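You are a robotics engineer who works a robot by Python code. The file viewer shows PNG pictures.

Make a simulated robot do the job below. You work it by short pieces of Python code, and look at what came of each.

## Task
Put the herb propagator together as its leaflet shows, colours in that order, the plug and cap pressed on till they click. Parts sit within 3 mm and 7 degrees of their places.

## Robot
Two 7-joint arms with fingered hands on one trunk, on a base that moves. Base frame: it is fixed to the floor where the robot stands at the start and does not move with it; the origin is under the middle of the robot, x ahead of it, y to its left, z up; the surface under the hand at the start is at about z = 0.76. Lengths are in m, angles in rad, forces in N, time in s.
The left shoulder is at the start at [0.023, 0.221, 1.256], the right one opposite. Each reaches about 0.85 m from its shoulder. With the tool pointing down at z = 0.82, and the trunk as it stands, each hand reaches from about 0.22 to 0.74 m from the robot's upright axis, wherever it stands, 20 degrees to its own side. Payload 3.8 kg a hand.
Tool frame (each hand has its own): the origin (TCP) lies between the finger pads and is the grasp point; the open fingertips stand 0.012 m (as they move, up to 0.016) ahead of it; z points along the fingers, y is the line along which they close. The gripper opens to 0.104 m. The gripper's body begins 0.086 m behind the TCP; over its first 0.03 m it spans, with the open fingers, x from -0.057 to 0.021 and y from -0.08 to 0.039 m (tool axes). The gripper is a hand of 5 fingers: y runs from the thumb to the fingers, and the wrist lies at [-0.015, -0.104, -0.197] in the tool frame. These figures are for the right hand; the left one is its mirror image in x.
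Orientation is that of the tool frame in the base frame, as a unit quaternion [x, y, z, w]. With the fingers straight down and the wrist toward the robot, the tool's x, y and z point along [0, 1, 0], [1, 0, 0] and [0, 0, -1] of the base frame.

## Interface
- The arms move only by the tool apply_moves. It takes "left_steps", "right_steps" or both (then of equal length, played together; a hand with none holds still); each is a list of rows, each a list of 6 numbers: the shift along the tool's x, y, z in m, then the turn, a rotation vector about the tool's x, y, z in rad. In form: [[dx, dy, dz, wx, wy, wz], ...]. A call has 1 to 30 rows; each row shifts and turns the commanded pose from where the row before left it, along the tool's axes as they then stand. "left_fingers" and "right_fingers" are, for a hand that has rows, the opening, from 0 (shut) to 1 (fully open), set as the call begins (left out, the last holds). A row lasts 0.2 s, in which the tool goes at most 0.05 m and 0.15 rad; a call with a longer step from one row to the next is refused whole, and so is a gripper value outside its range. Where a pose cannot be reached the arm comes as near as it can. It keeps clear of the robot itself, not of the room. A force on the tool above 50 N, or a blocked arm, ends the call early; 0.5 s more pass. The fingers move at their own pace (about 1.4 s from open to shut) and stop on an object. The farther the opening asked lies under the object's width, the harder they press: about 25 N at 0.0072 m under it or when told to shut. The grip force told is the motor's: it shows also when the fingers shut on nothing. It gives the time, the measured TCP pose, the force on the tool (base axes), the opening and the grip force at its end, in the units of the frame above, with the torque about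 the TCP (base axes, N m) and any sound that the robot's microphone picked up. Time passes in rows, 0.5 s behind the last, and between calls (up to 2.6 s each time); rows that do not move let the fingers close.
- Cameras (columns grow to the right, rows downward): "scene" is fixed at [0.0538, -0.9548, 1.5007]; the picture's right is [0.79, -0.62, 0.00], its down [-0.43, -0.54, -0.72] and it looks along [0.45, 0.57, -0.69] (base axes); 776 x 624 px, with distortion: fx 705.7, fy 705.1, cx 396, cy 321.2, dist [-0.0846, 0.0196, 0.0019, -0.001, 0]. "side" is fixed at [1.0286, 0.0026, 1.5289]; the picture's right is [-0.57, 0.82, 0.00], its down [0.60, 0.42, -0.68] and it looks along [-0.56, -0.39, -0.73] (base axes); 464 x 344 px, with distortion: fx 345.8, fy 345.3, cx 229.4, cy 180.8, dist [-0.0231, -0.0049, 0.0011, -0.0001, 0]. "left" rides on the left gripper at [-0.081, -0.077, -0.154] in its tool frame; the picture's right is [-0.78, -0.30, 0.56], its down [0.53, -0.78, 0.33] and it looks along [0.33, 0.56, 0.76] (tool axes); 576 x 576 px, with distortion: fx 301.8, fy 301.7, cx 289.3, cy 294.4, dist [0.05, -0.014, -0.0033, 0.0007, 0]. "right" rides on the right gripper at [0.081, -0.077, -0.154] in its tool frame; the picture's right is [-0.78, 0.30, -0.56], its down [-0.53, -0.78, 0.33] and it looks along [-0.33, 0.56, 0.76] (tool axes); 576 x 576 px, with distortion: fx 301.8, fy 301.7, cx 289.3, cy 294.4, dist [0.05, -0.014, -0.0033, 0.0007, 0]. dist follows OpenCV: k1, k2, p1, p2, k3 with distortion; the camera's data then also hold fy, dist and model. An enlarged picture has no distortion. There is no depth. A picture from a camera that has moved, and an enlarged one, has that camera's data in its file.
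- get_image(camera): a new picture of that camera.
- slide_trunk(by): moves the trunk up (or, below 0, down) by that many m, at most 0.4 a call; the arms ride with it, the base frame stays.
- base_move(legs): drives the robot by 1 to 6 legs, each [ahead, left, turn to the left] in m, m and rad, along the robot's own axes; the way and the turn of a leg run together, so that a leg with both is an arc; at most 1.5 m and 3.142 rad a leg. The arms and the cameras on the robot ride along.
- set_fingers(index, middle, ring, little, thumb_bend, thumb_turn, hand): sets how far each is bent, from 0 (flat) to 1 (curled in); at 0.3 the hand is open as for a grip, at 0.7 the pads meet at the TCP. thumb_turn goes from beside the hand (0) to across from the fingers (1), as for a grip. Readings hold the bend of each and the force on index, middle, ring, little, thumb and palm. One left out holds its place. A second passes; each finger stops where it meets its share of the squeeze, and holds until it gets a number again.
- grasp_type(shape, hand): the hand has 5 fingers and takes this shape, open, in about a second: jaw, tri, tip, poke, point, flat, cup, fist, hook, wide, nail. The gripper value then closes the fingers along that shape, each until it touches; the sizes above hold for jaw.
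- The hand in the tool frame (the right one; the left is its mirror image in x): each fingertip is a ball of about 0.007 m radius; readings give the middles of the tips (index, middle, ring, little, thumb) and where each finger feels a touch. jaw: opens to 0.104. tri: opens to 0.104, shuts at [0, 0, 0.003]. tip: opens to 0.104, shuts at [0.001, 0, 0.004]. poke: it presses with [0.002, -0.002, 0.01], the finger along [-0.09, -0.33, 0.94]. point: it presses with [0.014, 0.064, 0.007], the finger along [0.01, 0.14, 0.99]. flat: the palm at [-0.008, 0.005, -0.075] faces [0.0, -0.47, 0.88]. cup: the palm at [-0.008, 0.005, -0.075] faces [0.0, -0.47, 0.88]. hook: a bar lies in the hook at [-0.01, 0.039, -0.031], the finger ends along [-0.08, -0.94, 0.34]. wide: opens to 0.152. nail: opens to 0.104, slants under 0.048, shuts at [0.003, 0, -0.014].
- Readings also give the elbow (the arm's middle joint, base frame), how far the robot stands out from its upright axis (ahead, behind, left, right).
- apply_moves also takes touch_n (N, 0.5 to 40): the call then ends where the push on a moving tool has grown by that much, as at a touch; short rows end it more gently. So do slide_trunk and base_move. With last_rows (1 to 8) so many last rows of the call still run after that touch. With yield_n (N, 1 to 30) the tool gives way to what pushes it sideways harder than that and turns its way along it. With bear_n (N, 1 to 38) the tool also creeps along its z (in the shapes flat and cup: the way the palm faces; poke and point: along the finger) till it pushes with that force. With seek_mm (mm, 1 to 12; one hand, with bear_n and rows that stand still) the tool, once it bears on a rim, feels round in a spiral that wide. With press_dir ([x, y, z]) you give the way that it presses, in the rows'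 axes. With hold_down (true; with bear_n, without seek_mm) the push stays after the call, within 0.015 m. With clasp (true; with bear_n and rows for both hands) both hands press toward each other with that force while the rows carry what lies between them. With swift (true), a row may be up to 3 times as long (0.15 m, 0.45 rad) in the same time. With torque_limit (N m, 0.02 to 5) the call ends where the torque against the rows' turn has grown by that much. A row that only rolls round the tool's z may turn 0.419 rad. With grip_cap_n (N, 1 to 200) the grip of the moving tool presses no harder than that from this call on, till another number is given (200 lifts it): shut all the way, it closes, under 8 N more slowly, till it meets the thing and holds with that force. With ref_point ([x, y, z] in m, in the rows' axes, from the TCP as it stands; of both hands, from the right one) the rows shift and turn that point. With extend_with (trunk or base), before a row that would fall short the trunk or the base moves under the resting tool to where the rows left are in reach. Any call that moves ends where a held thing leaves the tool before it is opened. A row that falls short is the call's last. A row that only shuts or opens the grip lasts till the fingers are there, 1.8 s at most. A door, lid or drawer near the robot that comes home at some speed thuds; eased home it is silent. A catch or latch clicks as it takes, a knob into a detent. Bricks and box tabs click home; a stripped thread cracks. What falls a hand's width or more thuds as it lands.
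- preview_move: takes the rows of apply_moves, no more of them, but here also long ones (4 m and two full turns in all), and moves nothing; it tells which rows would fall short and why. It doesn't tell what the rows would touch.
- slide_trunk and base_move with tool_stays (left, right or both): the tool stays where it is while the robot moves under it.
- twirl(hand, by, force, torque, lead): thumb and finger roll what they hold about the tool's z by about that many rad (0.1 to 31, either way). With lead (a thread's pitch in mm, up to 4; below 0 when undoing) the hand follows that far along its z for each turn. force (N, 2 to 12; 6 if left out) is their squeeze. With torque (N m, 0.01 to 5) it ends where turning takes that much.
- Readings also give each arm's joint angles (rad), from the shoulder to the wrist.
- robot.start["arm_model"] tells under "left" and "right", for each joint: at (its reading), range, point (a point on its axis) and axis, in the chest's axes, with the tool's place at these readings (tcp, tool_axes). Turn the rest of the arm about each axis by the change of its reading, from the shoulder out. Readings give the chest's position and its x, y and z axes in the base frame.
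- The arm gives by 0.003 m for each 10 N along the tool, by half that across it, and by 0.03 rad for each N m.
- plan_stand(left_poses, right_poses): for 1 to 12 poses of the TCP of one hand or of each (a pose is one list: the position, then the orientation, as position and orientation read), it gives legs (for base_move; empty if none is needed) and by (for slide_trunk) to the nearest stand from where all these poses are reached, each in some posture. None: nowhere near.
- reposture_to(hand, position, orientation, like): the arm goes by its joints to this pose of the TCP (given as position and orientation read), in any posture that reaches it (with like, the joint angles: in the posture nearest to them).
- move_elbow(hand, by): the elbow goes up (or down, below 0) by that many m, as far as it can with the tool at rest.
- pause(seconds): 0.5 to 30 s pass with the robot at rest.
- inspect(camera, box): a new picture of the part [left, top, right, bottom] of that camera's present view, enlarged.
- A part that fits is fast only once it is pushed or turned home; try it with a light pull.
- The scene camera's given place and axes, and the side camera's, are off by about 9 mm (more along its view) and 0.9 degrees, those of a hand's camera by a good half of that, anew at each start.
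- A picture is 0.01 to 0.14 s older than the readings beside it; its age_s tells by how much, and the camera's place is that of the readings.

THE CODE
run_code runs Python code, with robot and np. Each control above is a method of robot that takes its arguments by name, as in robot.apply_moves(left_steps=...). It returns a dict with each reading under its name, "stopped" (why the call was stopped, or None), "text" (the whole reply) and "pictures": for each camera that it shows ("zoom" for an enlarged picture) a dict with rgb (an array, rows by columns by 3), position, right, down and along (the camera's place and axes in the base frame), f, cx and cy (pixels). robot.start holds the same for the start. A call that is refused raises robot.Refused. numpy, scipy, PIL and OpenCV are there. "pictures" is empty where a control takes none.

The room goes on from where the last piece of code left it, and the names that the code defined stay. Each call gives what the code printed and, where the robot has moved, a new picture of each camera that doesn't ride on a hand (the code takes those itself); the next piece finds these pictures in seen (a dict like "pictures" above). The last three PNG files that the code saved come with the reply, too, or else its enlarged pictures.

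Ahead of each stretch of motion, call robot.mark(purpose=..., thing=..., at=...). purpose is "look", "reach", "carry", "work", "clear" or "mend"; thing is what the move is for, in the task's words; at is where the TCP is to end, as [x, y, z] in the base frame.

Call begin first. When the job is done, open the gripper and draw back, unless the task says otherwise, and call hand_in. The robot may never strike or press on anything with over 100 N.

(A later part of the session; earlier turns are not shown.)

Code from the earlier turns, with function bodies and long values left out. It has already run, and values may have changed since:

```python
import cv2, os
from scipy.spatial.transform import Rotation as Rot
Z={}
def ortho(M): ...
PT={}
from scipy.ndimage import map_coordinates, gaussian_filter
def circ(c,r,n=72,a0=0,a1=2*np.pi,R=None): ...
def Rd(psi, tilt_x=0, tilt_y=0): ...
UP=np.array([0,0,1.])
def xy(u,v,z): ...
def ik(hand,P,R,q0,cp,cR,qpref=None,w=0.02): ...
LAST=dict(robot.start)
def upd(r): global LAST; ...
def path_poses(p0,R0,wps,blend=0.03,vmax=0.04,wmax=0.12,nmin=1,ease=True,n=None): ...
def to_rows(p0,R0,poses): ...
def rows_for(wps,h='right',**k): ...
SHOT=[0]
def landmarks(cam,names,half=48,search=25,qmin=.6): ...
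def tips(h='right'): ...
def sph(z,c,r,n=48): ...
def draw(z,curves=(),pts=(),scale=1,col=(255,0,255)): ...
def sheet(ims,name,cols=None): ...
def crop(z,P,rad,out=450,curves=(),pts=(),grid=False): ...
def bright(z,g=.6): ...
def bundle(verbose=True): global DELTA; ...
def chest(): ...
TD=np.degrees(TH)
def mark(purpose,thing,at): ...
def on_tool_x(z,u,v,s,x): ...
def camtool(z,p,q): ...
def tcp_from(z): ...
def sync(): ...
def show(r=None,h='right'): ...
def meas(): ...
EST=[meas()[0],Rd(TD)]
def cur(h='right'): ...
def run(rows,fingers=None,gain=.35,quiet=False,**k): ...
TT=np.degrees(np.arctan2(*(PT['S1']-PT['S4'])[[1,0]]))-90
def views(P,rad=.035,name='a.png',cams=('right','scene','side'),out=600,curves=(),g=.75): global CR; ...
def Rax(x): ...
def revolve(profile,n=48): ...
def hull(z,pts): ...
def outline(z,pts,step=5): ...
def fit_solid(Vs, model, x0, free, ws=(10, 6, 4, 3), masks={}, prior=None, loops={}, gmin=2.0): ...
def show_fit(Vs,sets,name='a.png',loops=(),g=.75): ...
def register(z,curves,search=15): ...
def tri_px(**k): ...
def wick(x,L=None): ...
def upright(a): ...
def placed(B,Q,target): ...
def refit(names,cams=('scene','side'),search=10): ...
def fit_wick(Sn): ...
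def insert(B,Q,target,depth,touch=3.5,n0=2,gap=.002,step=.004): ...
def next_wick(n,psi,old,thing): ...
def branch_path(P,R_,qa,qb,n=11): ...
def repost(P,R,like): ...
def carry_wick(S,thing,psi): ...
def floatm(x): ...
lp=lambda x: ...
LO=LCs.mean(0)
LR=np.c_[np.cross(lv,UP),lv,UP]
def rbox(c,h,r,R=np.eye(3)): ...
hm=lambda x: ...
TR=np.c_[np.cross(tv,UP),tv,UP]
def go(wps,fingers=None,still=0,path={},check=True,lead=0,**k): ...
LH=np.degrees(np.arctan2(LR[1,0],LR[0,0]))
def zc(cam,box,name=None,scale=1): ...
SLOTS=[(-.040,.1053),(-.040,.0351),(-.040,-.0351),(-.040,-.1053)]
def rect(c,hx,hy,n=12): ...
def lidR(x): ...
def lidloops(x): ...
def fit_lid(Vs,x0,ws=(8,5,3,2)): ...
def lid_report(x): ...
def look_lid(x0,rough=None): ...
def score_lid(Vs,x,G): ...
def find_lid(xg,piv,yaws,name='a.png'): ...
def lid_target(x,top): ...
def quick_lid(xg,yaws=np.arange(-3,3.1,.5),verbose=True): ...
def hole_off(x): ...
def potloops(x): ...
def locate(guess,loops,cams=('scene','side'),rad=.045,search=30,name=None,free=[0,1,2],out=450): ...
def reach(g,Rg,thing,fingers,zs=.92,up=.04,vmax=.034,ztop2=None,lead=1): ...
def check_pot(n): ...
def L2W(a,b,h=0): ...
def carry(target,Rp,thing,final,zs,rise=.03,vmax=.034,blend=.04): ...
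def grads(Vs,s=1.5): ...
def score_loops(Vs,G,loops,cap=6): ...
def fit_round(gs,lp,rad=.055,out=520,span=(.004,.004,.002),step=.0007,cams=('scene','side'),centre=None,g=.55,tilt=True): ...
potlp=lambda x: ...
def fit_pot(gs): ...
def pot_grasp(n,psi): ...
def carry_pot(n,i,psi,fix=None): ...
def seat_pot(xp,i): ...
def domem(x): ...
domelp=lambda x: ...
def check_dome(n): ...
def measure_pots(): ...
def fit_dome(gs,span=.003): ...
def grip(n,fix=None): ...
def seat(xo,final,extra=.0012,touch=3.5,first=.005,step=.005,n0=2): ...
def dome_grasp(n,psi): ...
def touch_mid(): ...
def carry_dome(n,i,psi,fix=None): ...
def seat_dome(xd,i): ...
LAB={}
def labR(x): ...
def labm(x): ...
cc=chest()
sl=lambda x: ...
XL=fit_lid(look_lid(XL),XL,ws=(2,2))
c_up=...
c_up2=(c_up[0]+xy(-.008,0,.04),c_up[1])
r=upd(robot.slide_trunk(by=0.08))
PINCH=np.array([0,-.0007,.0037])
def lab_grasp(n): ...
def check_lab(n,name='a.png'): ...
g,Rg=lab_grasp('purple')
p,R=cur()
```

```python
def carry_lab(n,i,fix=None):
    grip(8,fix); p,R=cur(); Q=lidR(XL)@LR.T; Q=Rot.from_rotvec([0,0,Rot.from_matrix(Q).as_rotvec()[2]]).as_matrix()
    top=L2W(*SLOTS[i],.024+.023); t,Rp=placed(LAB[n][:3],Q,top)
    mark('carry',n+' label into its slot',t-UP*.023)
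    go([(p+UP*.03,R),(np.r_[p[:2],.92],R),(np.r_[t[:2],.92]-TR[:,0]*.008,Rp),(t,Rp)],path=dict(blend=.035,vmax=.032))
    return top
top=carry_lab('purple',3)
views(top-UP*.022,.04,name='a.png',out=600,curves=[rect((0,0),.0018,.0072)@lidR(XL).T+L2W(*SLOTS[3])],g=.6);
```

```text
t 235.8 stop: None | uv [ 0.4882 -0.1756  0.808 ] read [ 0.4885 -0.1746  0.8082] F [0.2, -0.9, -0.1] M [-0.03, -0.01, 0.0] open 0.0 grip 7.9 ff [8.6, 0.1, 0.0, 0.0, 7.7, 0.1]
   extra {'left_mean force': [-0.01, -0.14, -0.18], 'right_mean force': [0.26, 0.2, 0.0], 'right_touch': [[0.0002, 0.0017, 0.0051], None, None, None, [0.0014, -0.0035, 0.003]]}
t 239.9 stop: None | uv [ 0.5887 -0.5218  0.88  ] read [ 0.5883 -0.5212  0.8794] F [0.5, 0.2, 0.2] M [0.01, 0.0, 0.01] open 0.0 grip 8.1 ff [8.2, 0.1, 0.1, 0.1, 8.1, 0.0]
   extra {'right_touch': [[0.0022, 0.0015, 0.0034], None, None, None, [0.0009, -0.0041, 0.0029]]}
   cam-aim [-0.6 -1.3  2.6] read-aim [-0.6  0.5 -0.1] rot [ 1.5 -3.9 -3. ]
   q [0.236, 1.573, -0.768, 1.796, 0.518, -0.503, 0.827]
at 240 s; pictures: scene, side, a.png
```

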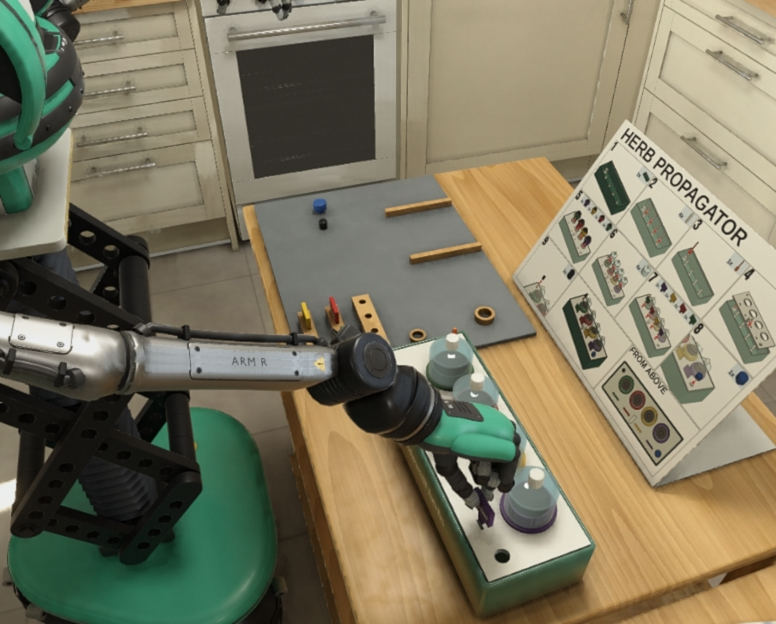

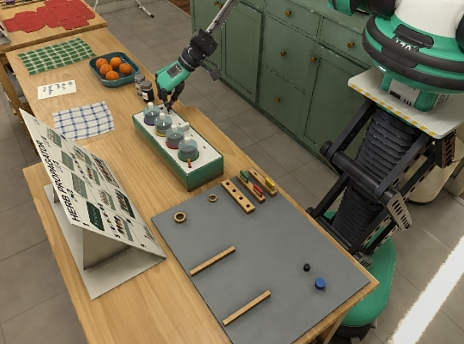

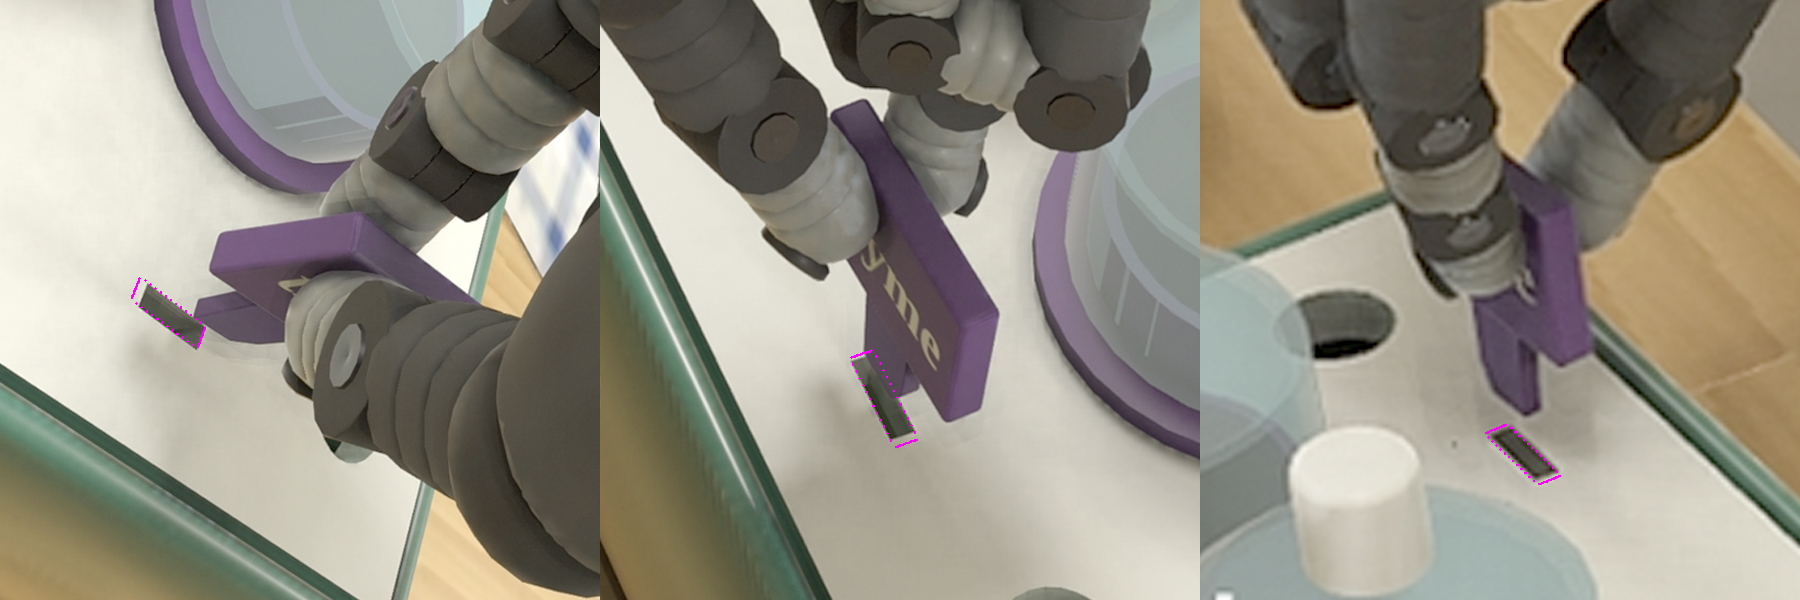

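```python
HUE=dict(purple=(140,25),yellow=(23,7),red=(0,9),green=(62,18))
def colmask(z,n):
    hsv=cv2.cvtColor(z['rgb'].astype(np.uint8),cv2.COLOR_RGB2HSV).astype(float); h,w=HUE[n]; d=np.abs((hsv[...,0]-h+90)%180-90)
    smin=dict(purple=70,yellow=175,red=110,green=80)[n]
    return (d<w)&(hsv[...,1]>smin)
def labW(x): return Rot.from_rotvec(x[3:6]).as_matrix()@lidR(XL)
def labfull(x):
    Rr=labW(x); tw,tt,tl,ch=x[6:10]
    tab=np.array([(a*tt,b*tw,-.024+.002) for a in(-1,1) for b in(-1,1)]+[(a*tt,b*tw,-.024-tl+.003) for a in(-1,1) for b in(-1,1)]+[(a*(tt-x[10]),b*(tw-ch),-.024-tl) for a in(-1,1) for b in(-1,1)])
    return [rbox(x[:3]-Rr[:,2]*.012,[.003,.018,.012],.0012,Rr),tab@Rr.T+x[:3]]
TABG=np.array([.0068,.0015,.0145,.002,.0003])
def slot_loop(i): return rect((0,0),.0018,.0072,14)@lidR(XL).T+L2W(*SLOTS[i])
def fit_lab(n,i,top,free=[0,1,2,3,4,5],reg=True,name='a.png',span=.003):
    views(top-UP*.022,.04,name=None,out=600)
    if reg:
        for c in CR: register(CR[c],[slot_loop(i)],14 if c=='right' else 5)
    M={c:colmask(z,n) for c,z in CR.items()}; masks={}
    def mk(c):
        def f(u,j,x_=None):
            return np.ones(len(u),bool)
        return f
    # coarse: the model's outline should enclose all label-coloured pixels near it, tightly
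    edge={}
    for c in CR:
        m=cv2.morphologyEx(M[c].astype(np.uint8),cv2.MORPH_CLOSE,np.ones((9,9),np.uint8)); M[c]=m
        e=m-cv2.erode(m,np.ones((3,3),np.uint8)); edge[c]=cv2.distanceTransform(1-e,cv2.DIST_L2,3)
    def samples(x):
        out=[]; Ms=labfull(x)
        for c,z in CR.items():
            for j in(0,1):
                u,nn=outline(z,Ms[j],6); v,_,_,n2=hull(z,Ms[1-j]); u=u[(u@n2.T-(v*n2).sum(1)).max(1)>3]; out.append((c,u))
        return out
    def cost(x): return np.mean(np.concatenate([np.minimum(map_coordinates(edge[c],[u[:,1],u[:,0]],order=1,mode='nearest'),cap[0]) for c,u in samples(x)]))
    from scipy.optimize import minimize
    x=np.r_[top,0,0,0,TABG]; sc=np.array([1e-3]*3+[.03]*3)
    for cp_ in(16,8,4):
        cap=[cp_]
        s=minimize(lambda d:cost(np.r_[x[:6]+d*sc,x[6:]]),np.zeros(6),method='Nelder-Mead',options=dict(initial_simplex=np.vstack([np.zeros(6),np.eye(6)*cp_/8]),maxfev=260,xatol=.03,fatol=.003)); x[:6]+=s.x*sc
    Ms=labfull(x)
    def mk(c):
        def f(u,j):
            z=CR[c]; v,_,_,n2=hull(z,Ms[1-j]); ok=(u@n2.T-(v*n2).sum(1)).max(1)>3
            return ok&(map_coordinates(edge[c],[u[:,1],u[:,0]],order=1,mode='nearest')<5)
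        return f
    x=fit_solid({c:bright(z,.7) for c,z in CR.items()},labfull,x,free,ws=(4,3,2),masks={c:mk(c) for c in CR})
    Rr=labW(x); tip=x[:3]-Rr[:,2]*(.024+x[8]); Lr=lidR(XL)
    print('tab tip - slot (lid axes, mm)',(Lr.T@(tip-L2W(*SLOTS[i]))*1000).round(2),'deg',np.degrees(Lr.T@x[3:6]).round(1),'tab',(x[6:]*1000).round(2))
    show_fit(CR,labfull(x),name=name,loops=[slot_loop(i)],g=.6); return x
xb=fit_lab('purple',3,top,free=[0,1,2,3,4,5,6,7,8,9,10])
```

```text
register right [7. 7.] 0.7
register scene [-4.  -7.3] 0.55
register side [4.  1.5] 0.79
fit: inliers 0.91 175
tab tip - slot (lid axes, mm) [ 0.1  -0.99  7.46] deg [-0.3  0.2  3.8] tab [ 6.67  1.1  15.06  2.07  0.66]
at 240 s; pictures: a.png
```

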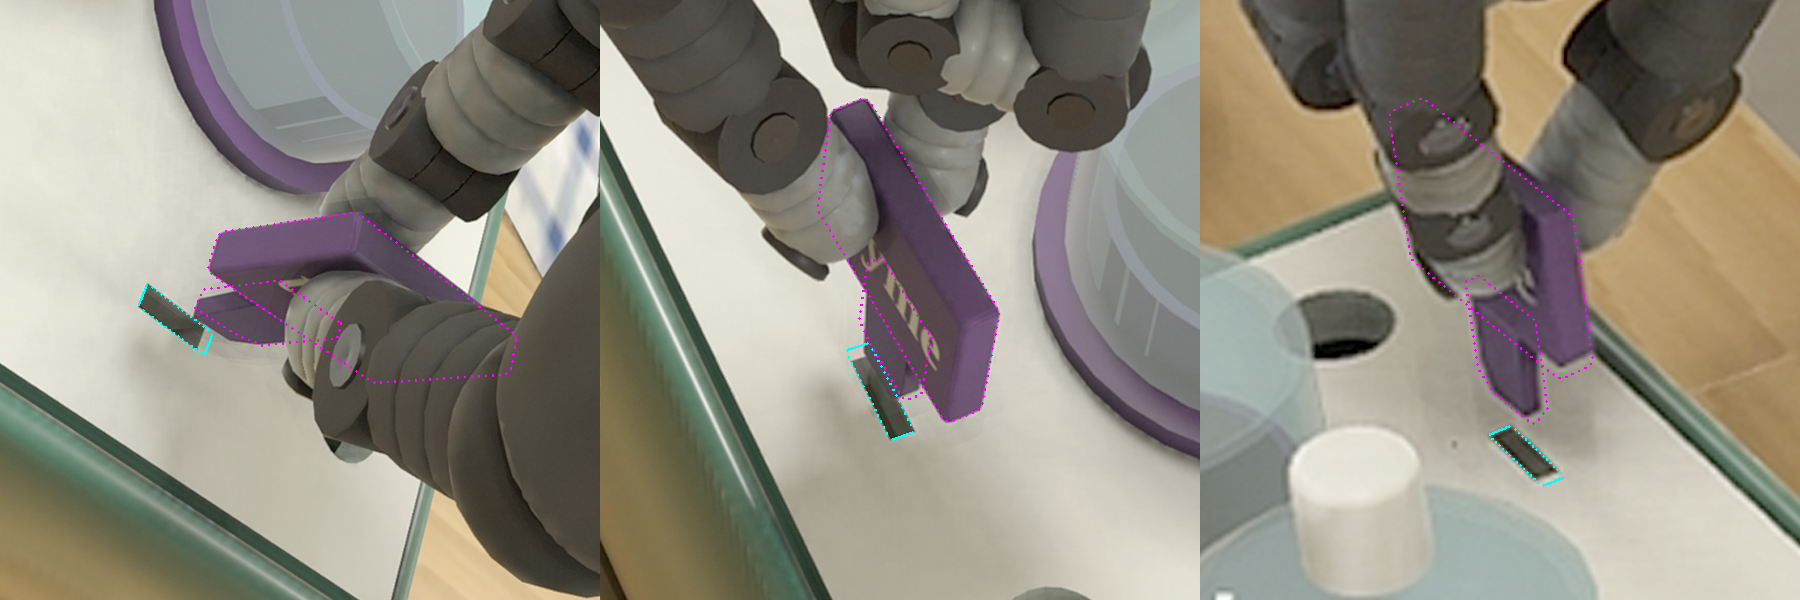

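```python
for n,ks in (('slot1',('s_far','l_far','r_lid')),('slot4',('s_float','r_float'))):
    Sz={k:crop(Z[k],PT[n],.015,300) for k in ks}
    x=fit_solid(Sz,lambda x:[],np.r_[PT[n],0,0,0,.0018,.0063],[0,1,6,7],ws=(8,4,2),loops={k:sl for k in ks}); print(n,x[6:]*2000,LR.T@(x[:3]-LO))
SW=x[6:].copy()
def slot_loop(i): return rect((0,0),SW[0],SW[1],14)@lidR(XL).T+L2W(*SLOTS[i])
TABG=np.array([.0059,.0014,.0145,.002,.0005])
xb=fit_lab('purple',3,top,free=[0,1,2,3,4,5,6,7,8,9,10])
```

```text
fit: inliers 0.93 163
slot1 [ 3.5276 12.5257] [-0.0401  0.1053  0.0001]
fit: inliers 0.99 111
slot4 [ 3.6023 12.6222] [-0.0401 -0.1053  0.0001]
register right [3.1 4. ] 0.93
register scene [-1.3 -1.9] 0.71
register side [ 1.3 -1. ] 0.89
fit: inliers 0.96 210
tab tip - slot (lid axes, mm) [-0.58 -1.06  7.59] deg [-0.7  0.6  3.9] tab [ 4.38  1.73 16.23  4.38 -0.97]
at 240 s; pictures: a.png
```

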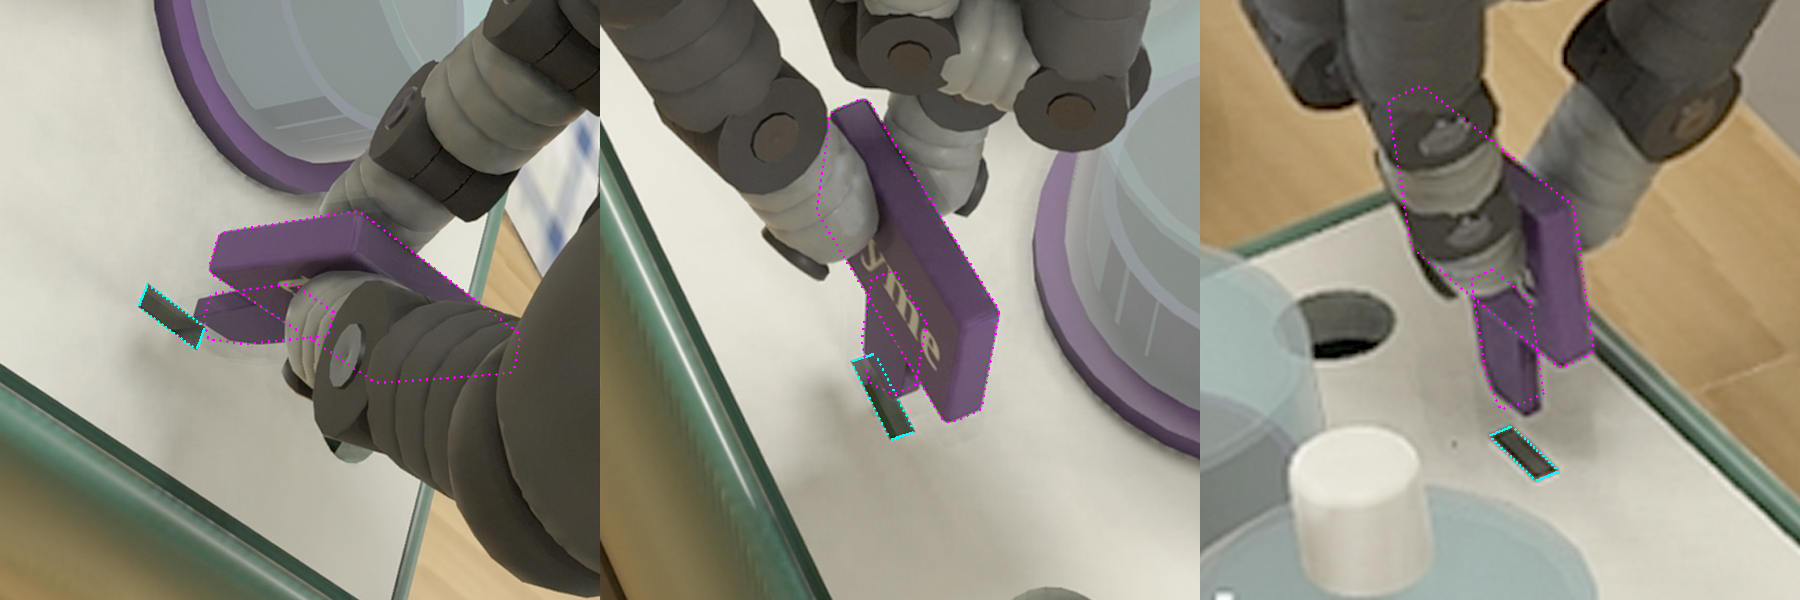

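```python
def labfull(x):
    Rr=labW(x); tw,tt,tl,ch=x[6:10]
    tab=np.array([(a*tt,b*tw,-.024+.002) for a in(-1,1) for b in(-1,1)]+[(a*tt,b*tw,-.024-tl+.004) for a in(-1,1) for b in(-1,1)]+[(a*(tt-x[10]),b*(tw-ch),-.024-tl) for a in(-1,1) for b in(-1,1)])
    return [rbox(x[:3]-Rr[:,2]*.012,[.003,.018,.012],.0012,Rr),tab@Rr.T+x[:3]]
x=xb.copy(); x[6:]=[.006,.0015,.016,.002,.0003]
tipP=x[:3]-labW(x)[:,2]*.036
C3={c:crop(z,tipP,.013,600) for c,z in CR.items()}
show_fit(C3,labfull(x)[1:],g=.55)
```

```text
at 240 s; pictures: a.png
```

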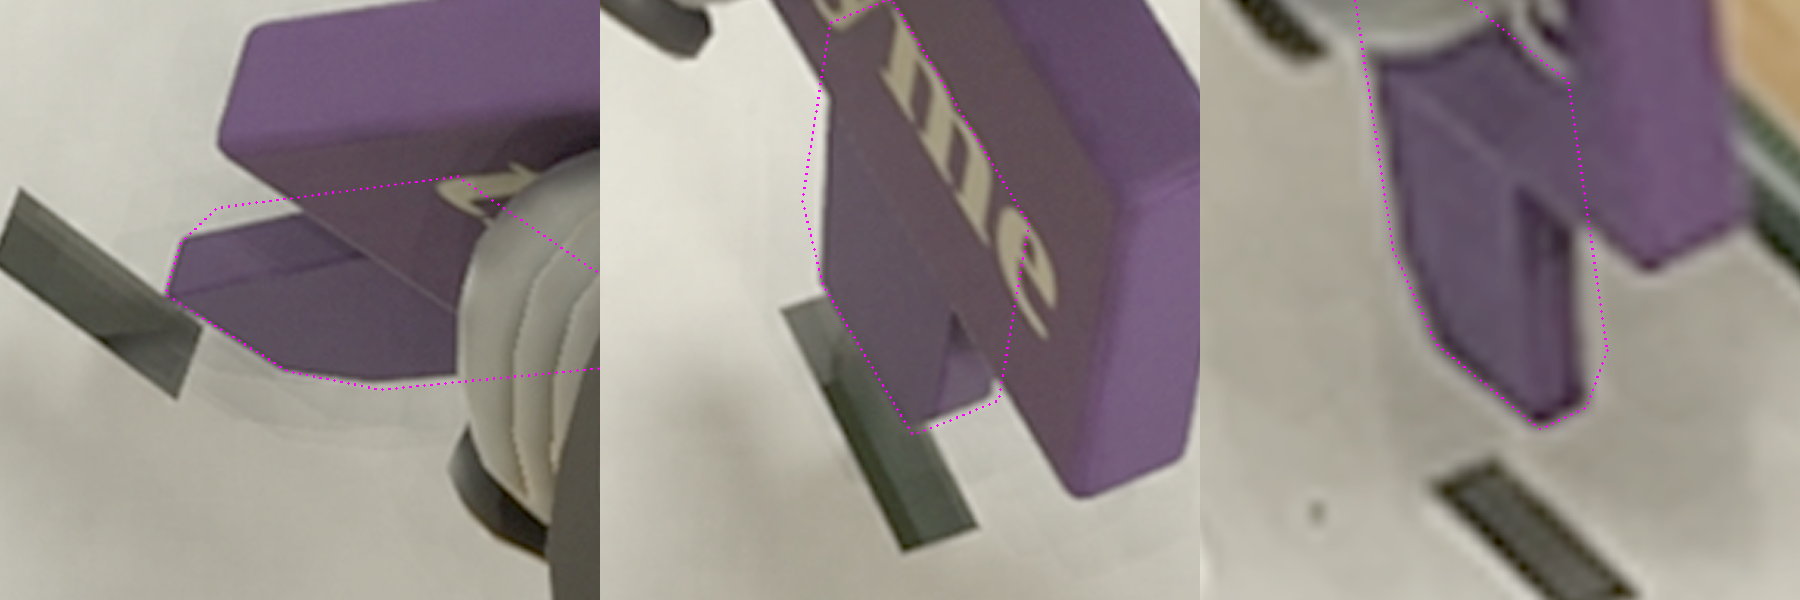

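```python
TABG=np.array([.005,.0014,.016,.0013,.0002]); TL=.040
def lab_move(x,i,h):
    Rr=labW(x); tip=x[:3]-Rr[:,2]*TL; return placed(tip,lidR(XL)@Rr.T,L2W(*SLOTS[i],h))
def lab_err(x,i): return lidR(XL).T@(x[:3]-labW(x)[:,2]*TL-L2W(*SLOTS[i]))
xb=fit_lab('purple',3,top)
pa,Ra=lab_move(xb,3,.002)
go([(pa,Ra)],path=dict(n=3))
xb=fit_lab('purple',3,L2W(*SLOTS[3],TL+.002))
```

```text
register right [3.1 4. ] 0.93
register scene [-1.2 -1.8] 0.75
register side [ 1.3 -1. ] 0.88
fit: inliers 0.94 235
tab tip - slot (lid axes, mm) [-0.5  -0.9   7.75] deg [-0.4  0.5  4. ] tab [ 5.   1.4 16.   1.3  0.2]
t 240.8 stop: None | uv [ 0.5896 -0.5213  0.8748] read [ 0.59   -0.5217  0.8752] F [0.2, -0.1, 0.5] M [-0.05, 0.04, -0.01] open 0.0 grip 8.1 ff [8.2, 0.0, 0.1, 0.0, 8.2, 0.1]
   extra {'right_touch': [[0.0022, 0.0013, 0.0041], None, None, None, [0.0006, -0.0032, 0.0022]]}
   cam-aim [ 0.1 -0.6  2.1] read-aim [ 0.4 -0.6  0.9] rot [-5.7  1.5 -1.8]
register right [ 2.9 -1.4] 0.64
register scene [-1.  -1.3] 0.52
register side [ 1.  -0.4] 0.73
fit: inliers 0.91 196
tab tip - slot (lid axes, mm) [-0.31  0.33  2.45] deg [-0.6 -0.4 -0.1] tab [ 5.   1.4 16.   1.3  0.2]
at 241 s; pictures: scene, side, a.png
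```

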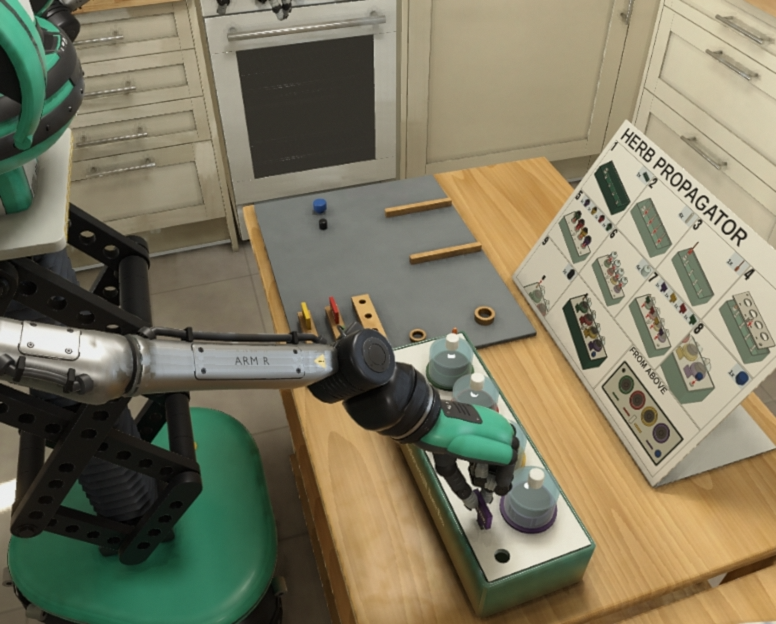

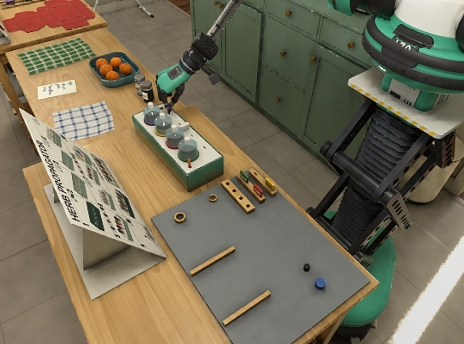

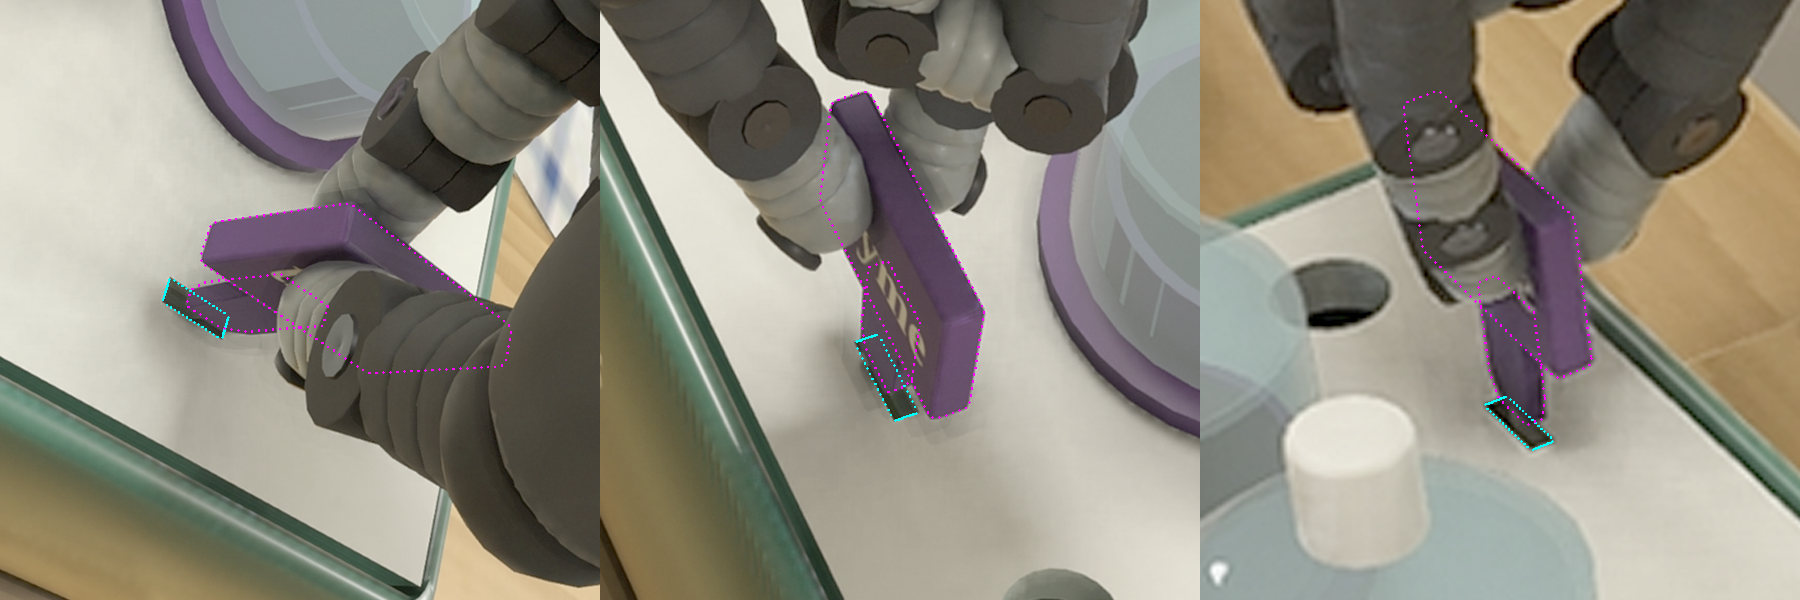

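```python
import inspect
print(xb, lab_err(xb,3))
print(cur())
```

```text
[ 0.3655 -0.7027  0.8783 -0.0131 -0.0037 -0.0021  0.005   0.0014  0.016   0.0013  0.0002] [-0.0003  0.0003  0.0024]
(array([ 0.3697, -0.6948,  0.8748]), array([[ 0.3778,  0.9248, -0.0445],
       [ 0.8755, -0.3725, -0.308 ],
       [-0.3014,  0.0774, -0.9504]]))
at 241 s; pictures: none, as the robot has not moved
```

```python
def lab_insert(x,i,touch=3.,h0=.0008,depth=.0165):
    p,R=cur(); pa,Ra=lab_move(x,i,h0); n1=5
    mark('carry','label into its slot',pa-UP*(h0+depth))
    poses=path_poses(p,R,[(pa,Ra)],n=2,ease=False)+[(pa-UP*(h0+depth)*(k+1)/n1,Ra) for k in range(n1)]
    r=run(to_rows(p,R,poses),touch_n=touch); d=pa[2]-h0-cur()[0][2]; print('depth in mm',round(d*1000,1)); return d
print(lidR(XL))
d=lab_insert(xb,3)
views(L2W(*SLOTS[3],.014),.04,name='a.png',out=600)
```

```text
[[ 0.9515  0.3078 -0.0029]
 [-0.3078  0.9515 -0.001 ]
 [ 0.0025  0.0018  1.    ]]
t 242.7 stop: None | uv [ 0.5903 -0.5222  0.8564] read [ 0.5909 -0.5216  0.8567] F [1.5, -0.3, 1.5] M [-0.03, -0.01, 0.01] open 0.0 grip 8.0 ff [8.2, 0.1, 0.1, 0.1, 7.7, 0.1]
   extra {'right_touch': [[0.0004, 0.0022, 0.0045], None, None, None, [0.0011, -0.0041, 0.0026]]}
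   cam-aim [-0.4 -1.3  1.6] read-aim [0.7 0.5 0.7] rot [-5.3 -3.1 -2.2]
depth in mm 16.1
at 243 s; pictures: scene, side, a.png
```

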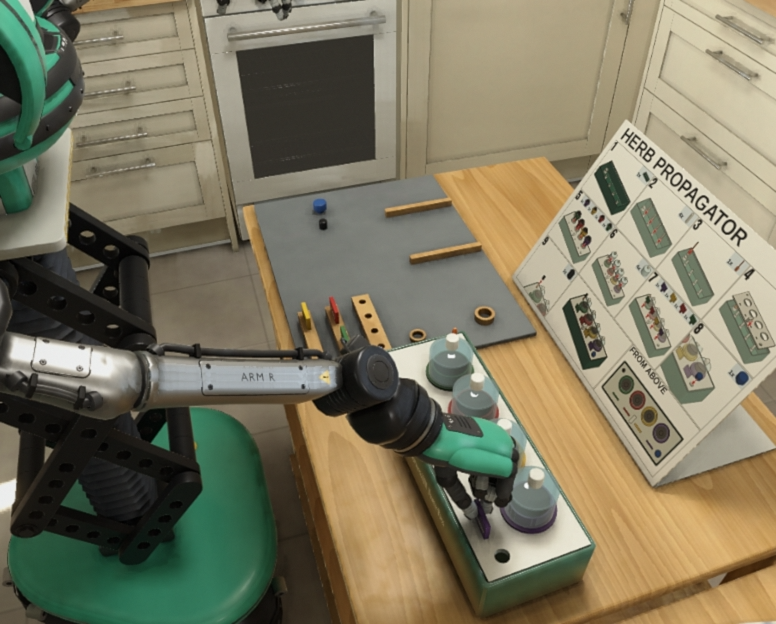

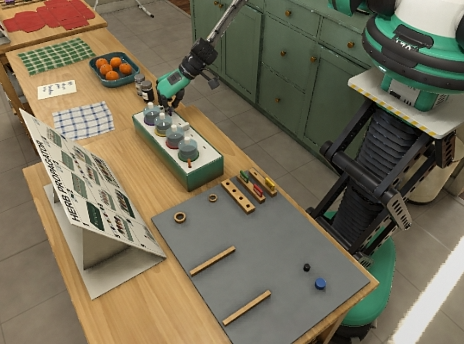

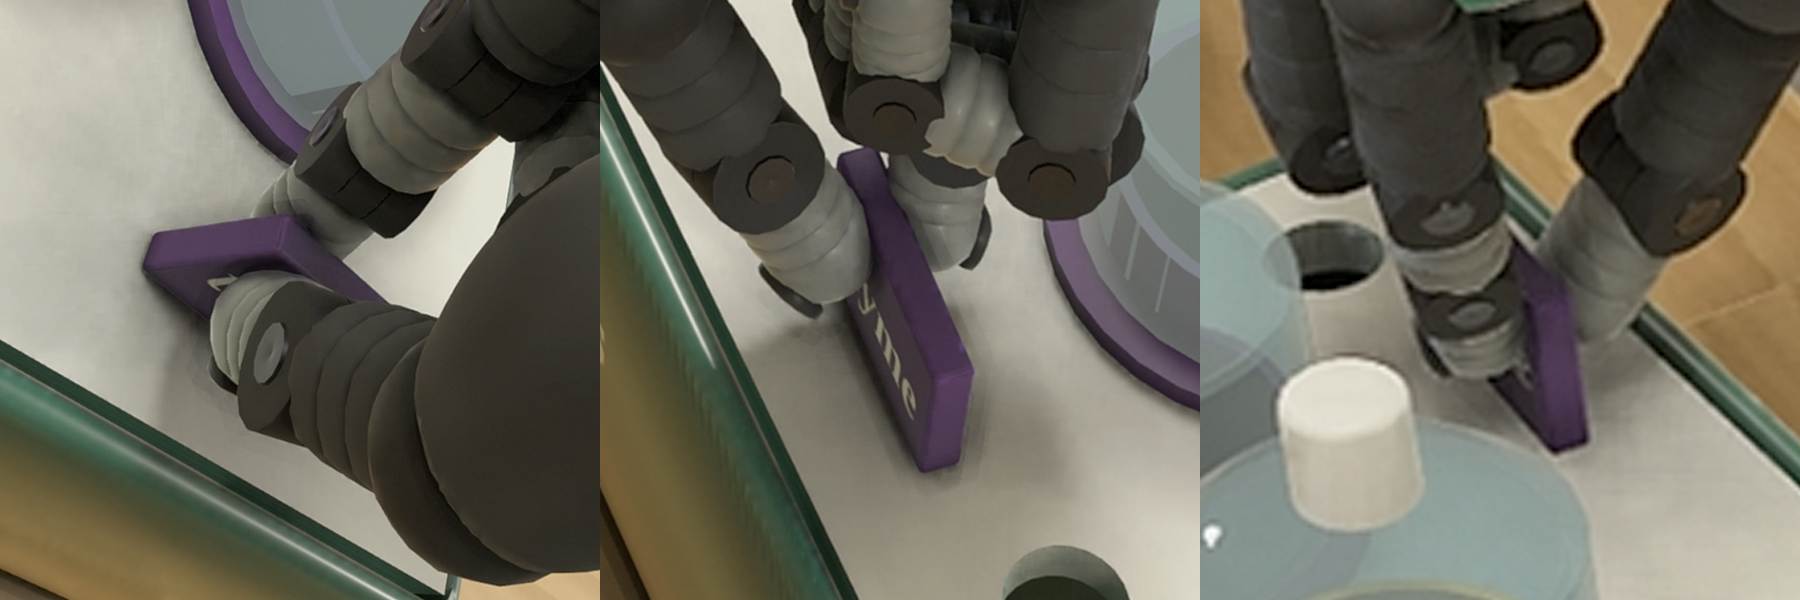

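```python
print(LAB)
x=np.r_[L2W(*SLOTS[3],.024),0,0,0,TABG]
show_fit(CR,labfull(x)[:1],name='a.png',g=.6)
```

```text
{'yellow': array([ 0.4156, -0.2832,  0.8113,  0.    ,  0.    ,  0.    ,  0.003 ,  0.018 ,  0.024 ]), 'purple': array([ 0.3925, -0.3441,  0.8113,  0.    ,  0.    ,  0.    ,  0.003 ,  0.018 ,  0.024 ]), 'red': array([ 0.4548, -0.2983,  0.8113,  0.    ,  0.    ,  0.    ,  0.003 ,  0.018 ,  0.024 ]), 'green': array([ 0.4321, -0.3589,  0.8113,  0.    ,  0.    ,  0.    ,  0.003 ,  0.018 ,  0.024 ])}
at 243 s; pictures: a.png
```

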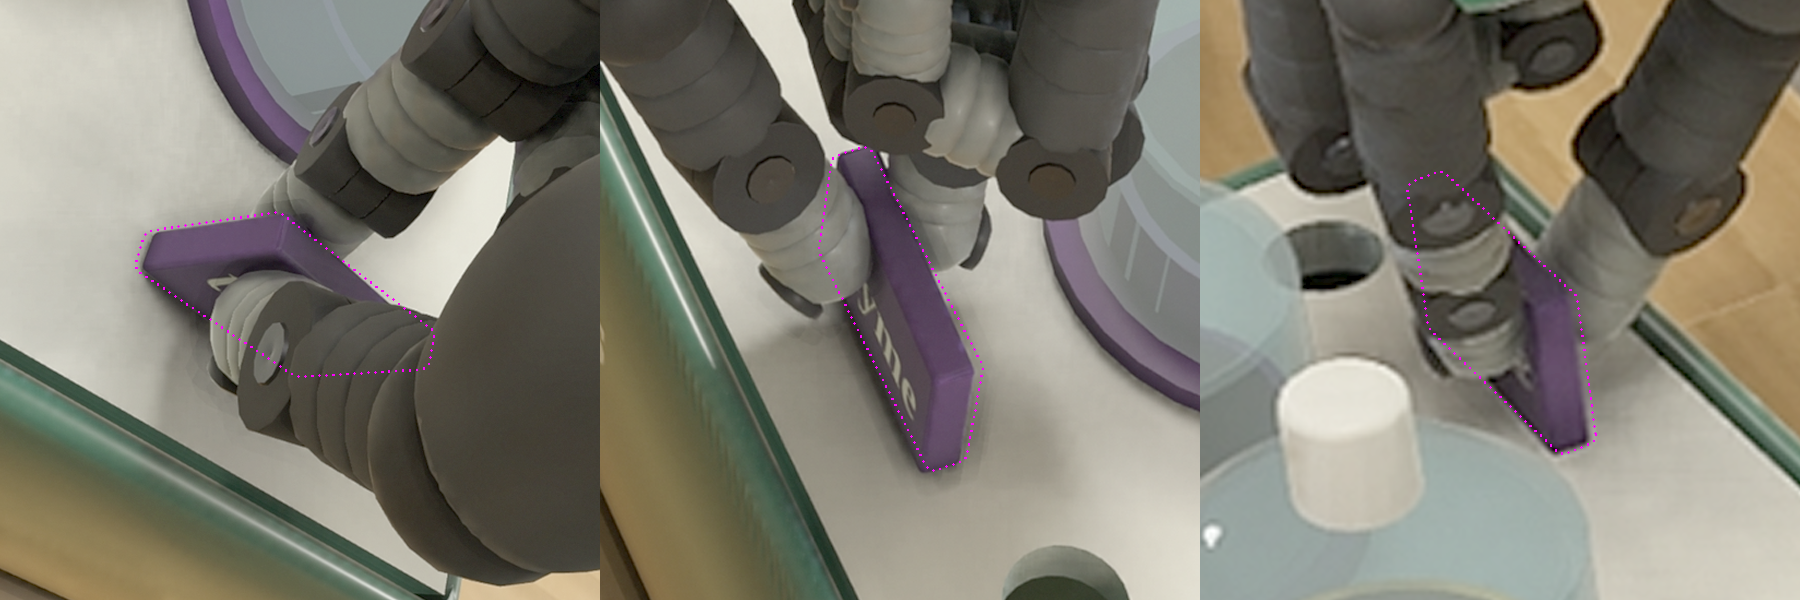

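```python
g,Rg=lab_grasp('yellow')
p,R=cur()
mark('clear','purple label',p+UP*.03)
rows=rows_for([(np.r_[p[:2],.92],R),(np.r_[g[:2],.90],Rg),(g,Rg)],blend=.04,vmax=.034)
print(len(rows),robot.preview_move(right_steps=rows)['text'][:300])
```

```text
19 every row is in reach
right fingertips at the last pose, as now bent (base frame): [[0.425, -0.278, 0.802], [0.416, -0.263, 0.865], [0.41, -0.276, 0.876], [0.405, -0.283, 0.885], [0.41, -0.271, 0.803]]
at 243 s; pictures: scene, side
```

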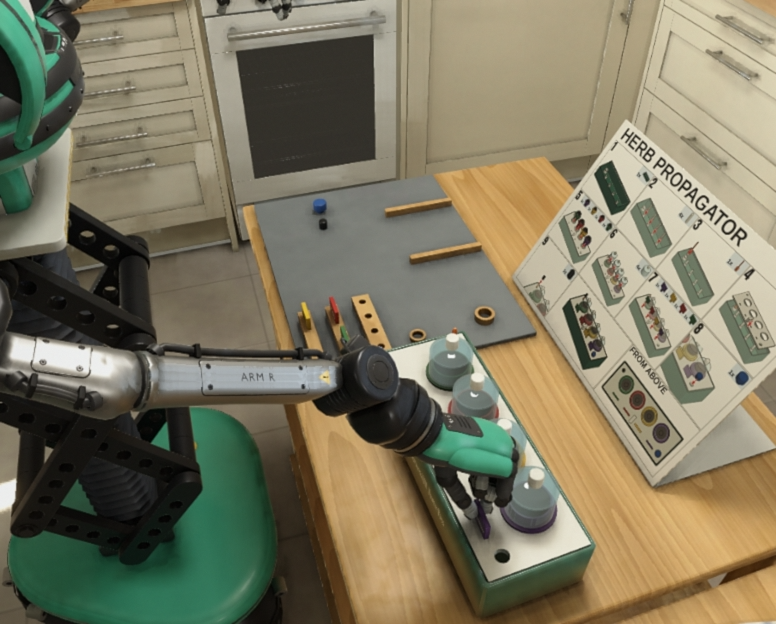

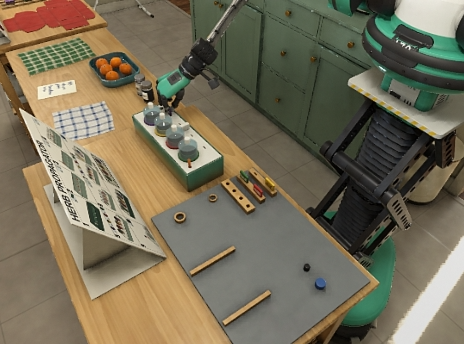

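```python
r=reach(g,Rg,'yellow label',.14,zs=.92,ztop2=.90)
check_lab('yellow')
```

```text
t 247.9 stop: None | uv [ 0.4887 -0.1101  0.8077] read [ 0.4884 -0.1085  0.8073] F [-0.2, -0.7, -0.6] M [-0.02, -0.01, -0.02] open 0.0147 grip 0.2 ff [0.0, 0.0, 0.0, 0.0, 0.0, 0.1]
   cam-aim [-0.6  0.6 -0.1] read-aim [-0.5  2.  -0.6] rot [-3.3  0.2 -1.9]
   q [0.358, 0.588, -1.244, 2.047, -0.293, -1.62, 1.148]
at 248 s; pictures: scene, side, a.png
```

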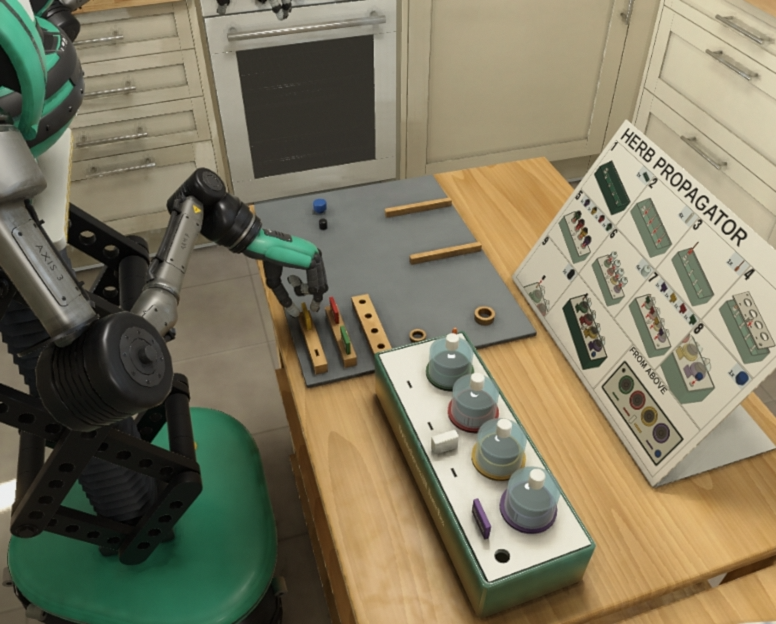

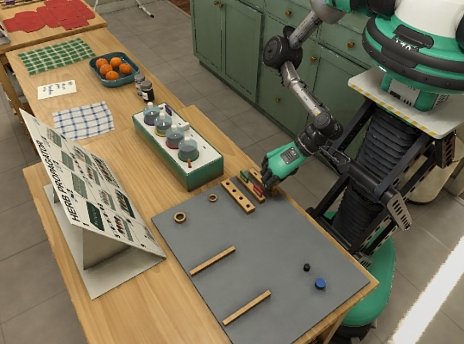

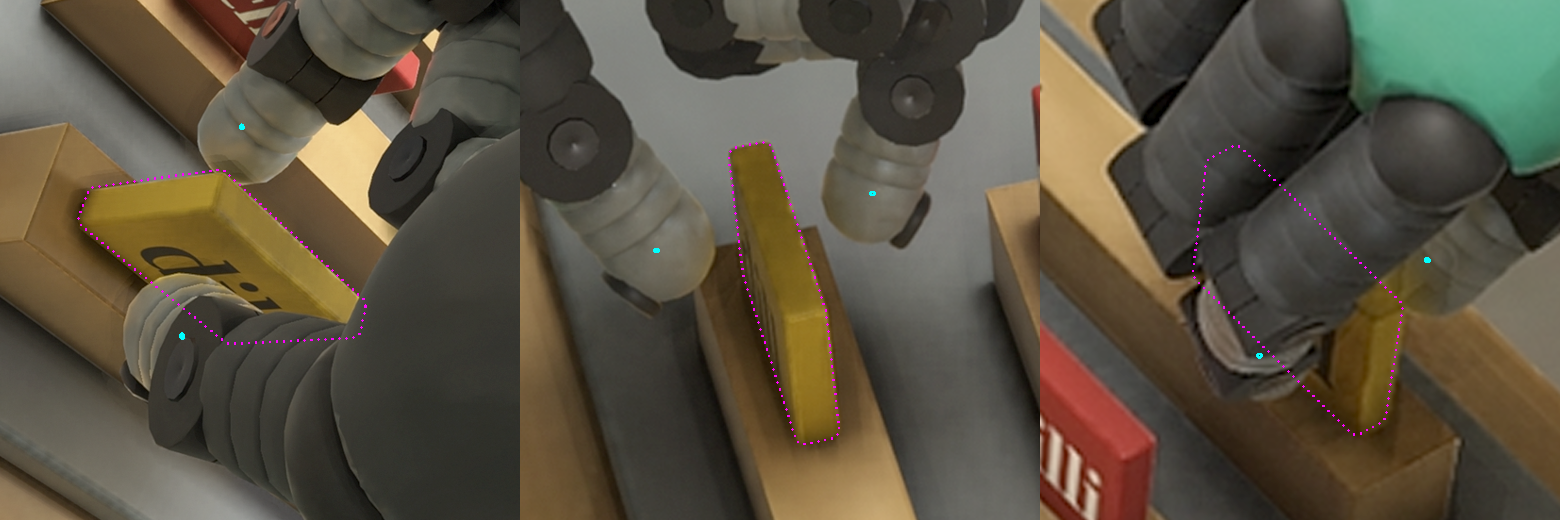

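```python
top=carry_lab('yellow',2)
xb=fit_lab('yellow',2,top)
```

```text
t 249.4 stop: None | uv [ 0.4887 -0.1101  0.8077] read [ 0.4886 -0.1089  0.8077] F [0.4, 0.1, -0.4] M [-0.03, -0.01, 0.02] open 0.0033 grip 8.0 ff [7.0, 0.0, 0.0, 0.0, 6.8, 0.0]
   extra {'left_mean force': [0.03, -0.02, 0.14], 'right_mean force': [-0.2, 0.2, 0.26], 'right_touch': [[0.0011, 0.0023, 0.0042], None, None, None, [0.0006, -0.0031, 0.0033]]}
t 253.4 stop: None | uv [ 0.5853 -0.4514  0.8796] read [ 0.5849 -0.4513  0.879 ] F [-0.6, 0.4, -0.1] M [0.02, 0.02, 0.02] open 0.0021 grip 8.6 ff [7.6, 0.0, 0.0, 0.0, 7.6, 0.0]
   extra {'right_touch': [[0.0024, 0.0023, 0.0032], None, None, None, [0.0011, -0.0033, 0.0024]]}
   cam-aim [-2.4 -1.1  1.8] read-aim [-1.  -0.2 -0.4] rot [-1.2  4.2 -6.5]
   q [0.241, 1.497, -0.747, 1.963, 0.393, -0.728, 0.93]
register right [ 0.8 10.2] 0.84
register scene [-0.5 -1. ] 0.75
register side [-0.5 -1.9] 0.88
fit: inliers 0.91 270
tab tip - slot (lid axes, mm) [-1.43  0.39  7.28] deg [1.  3.1 1.7] tab [ 5.   1.4 16.   1.3  0.2]
at 253 s; pictures: scene, side, a.png
```

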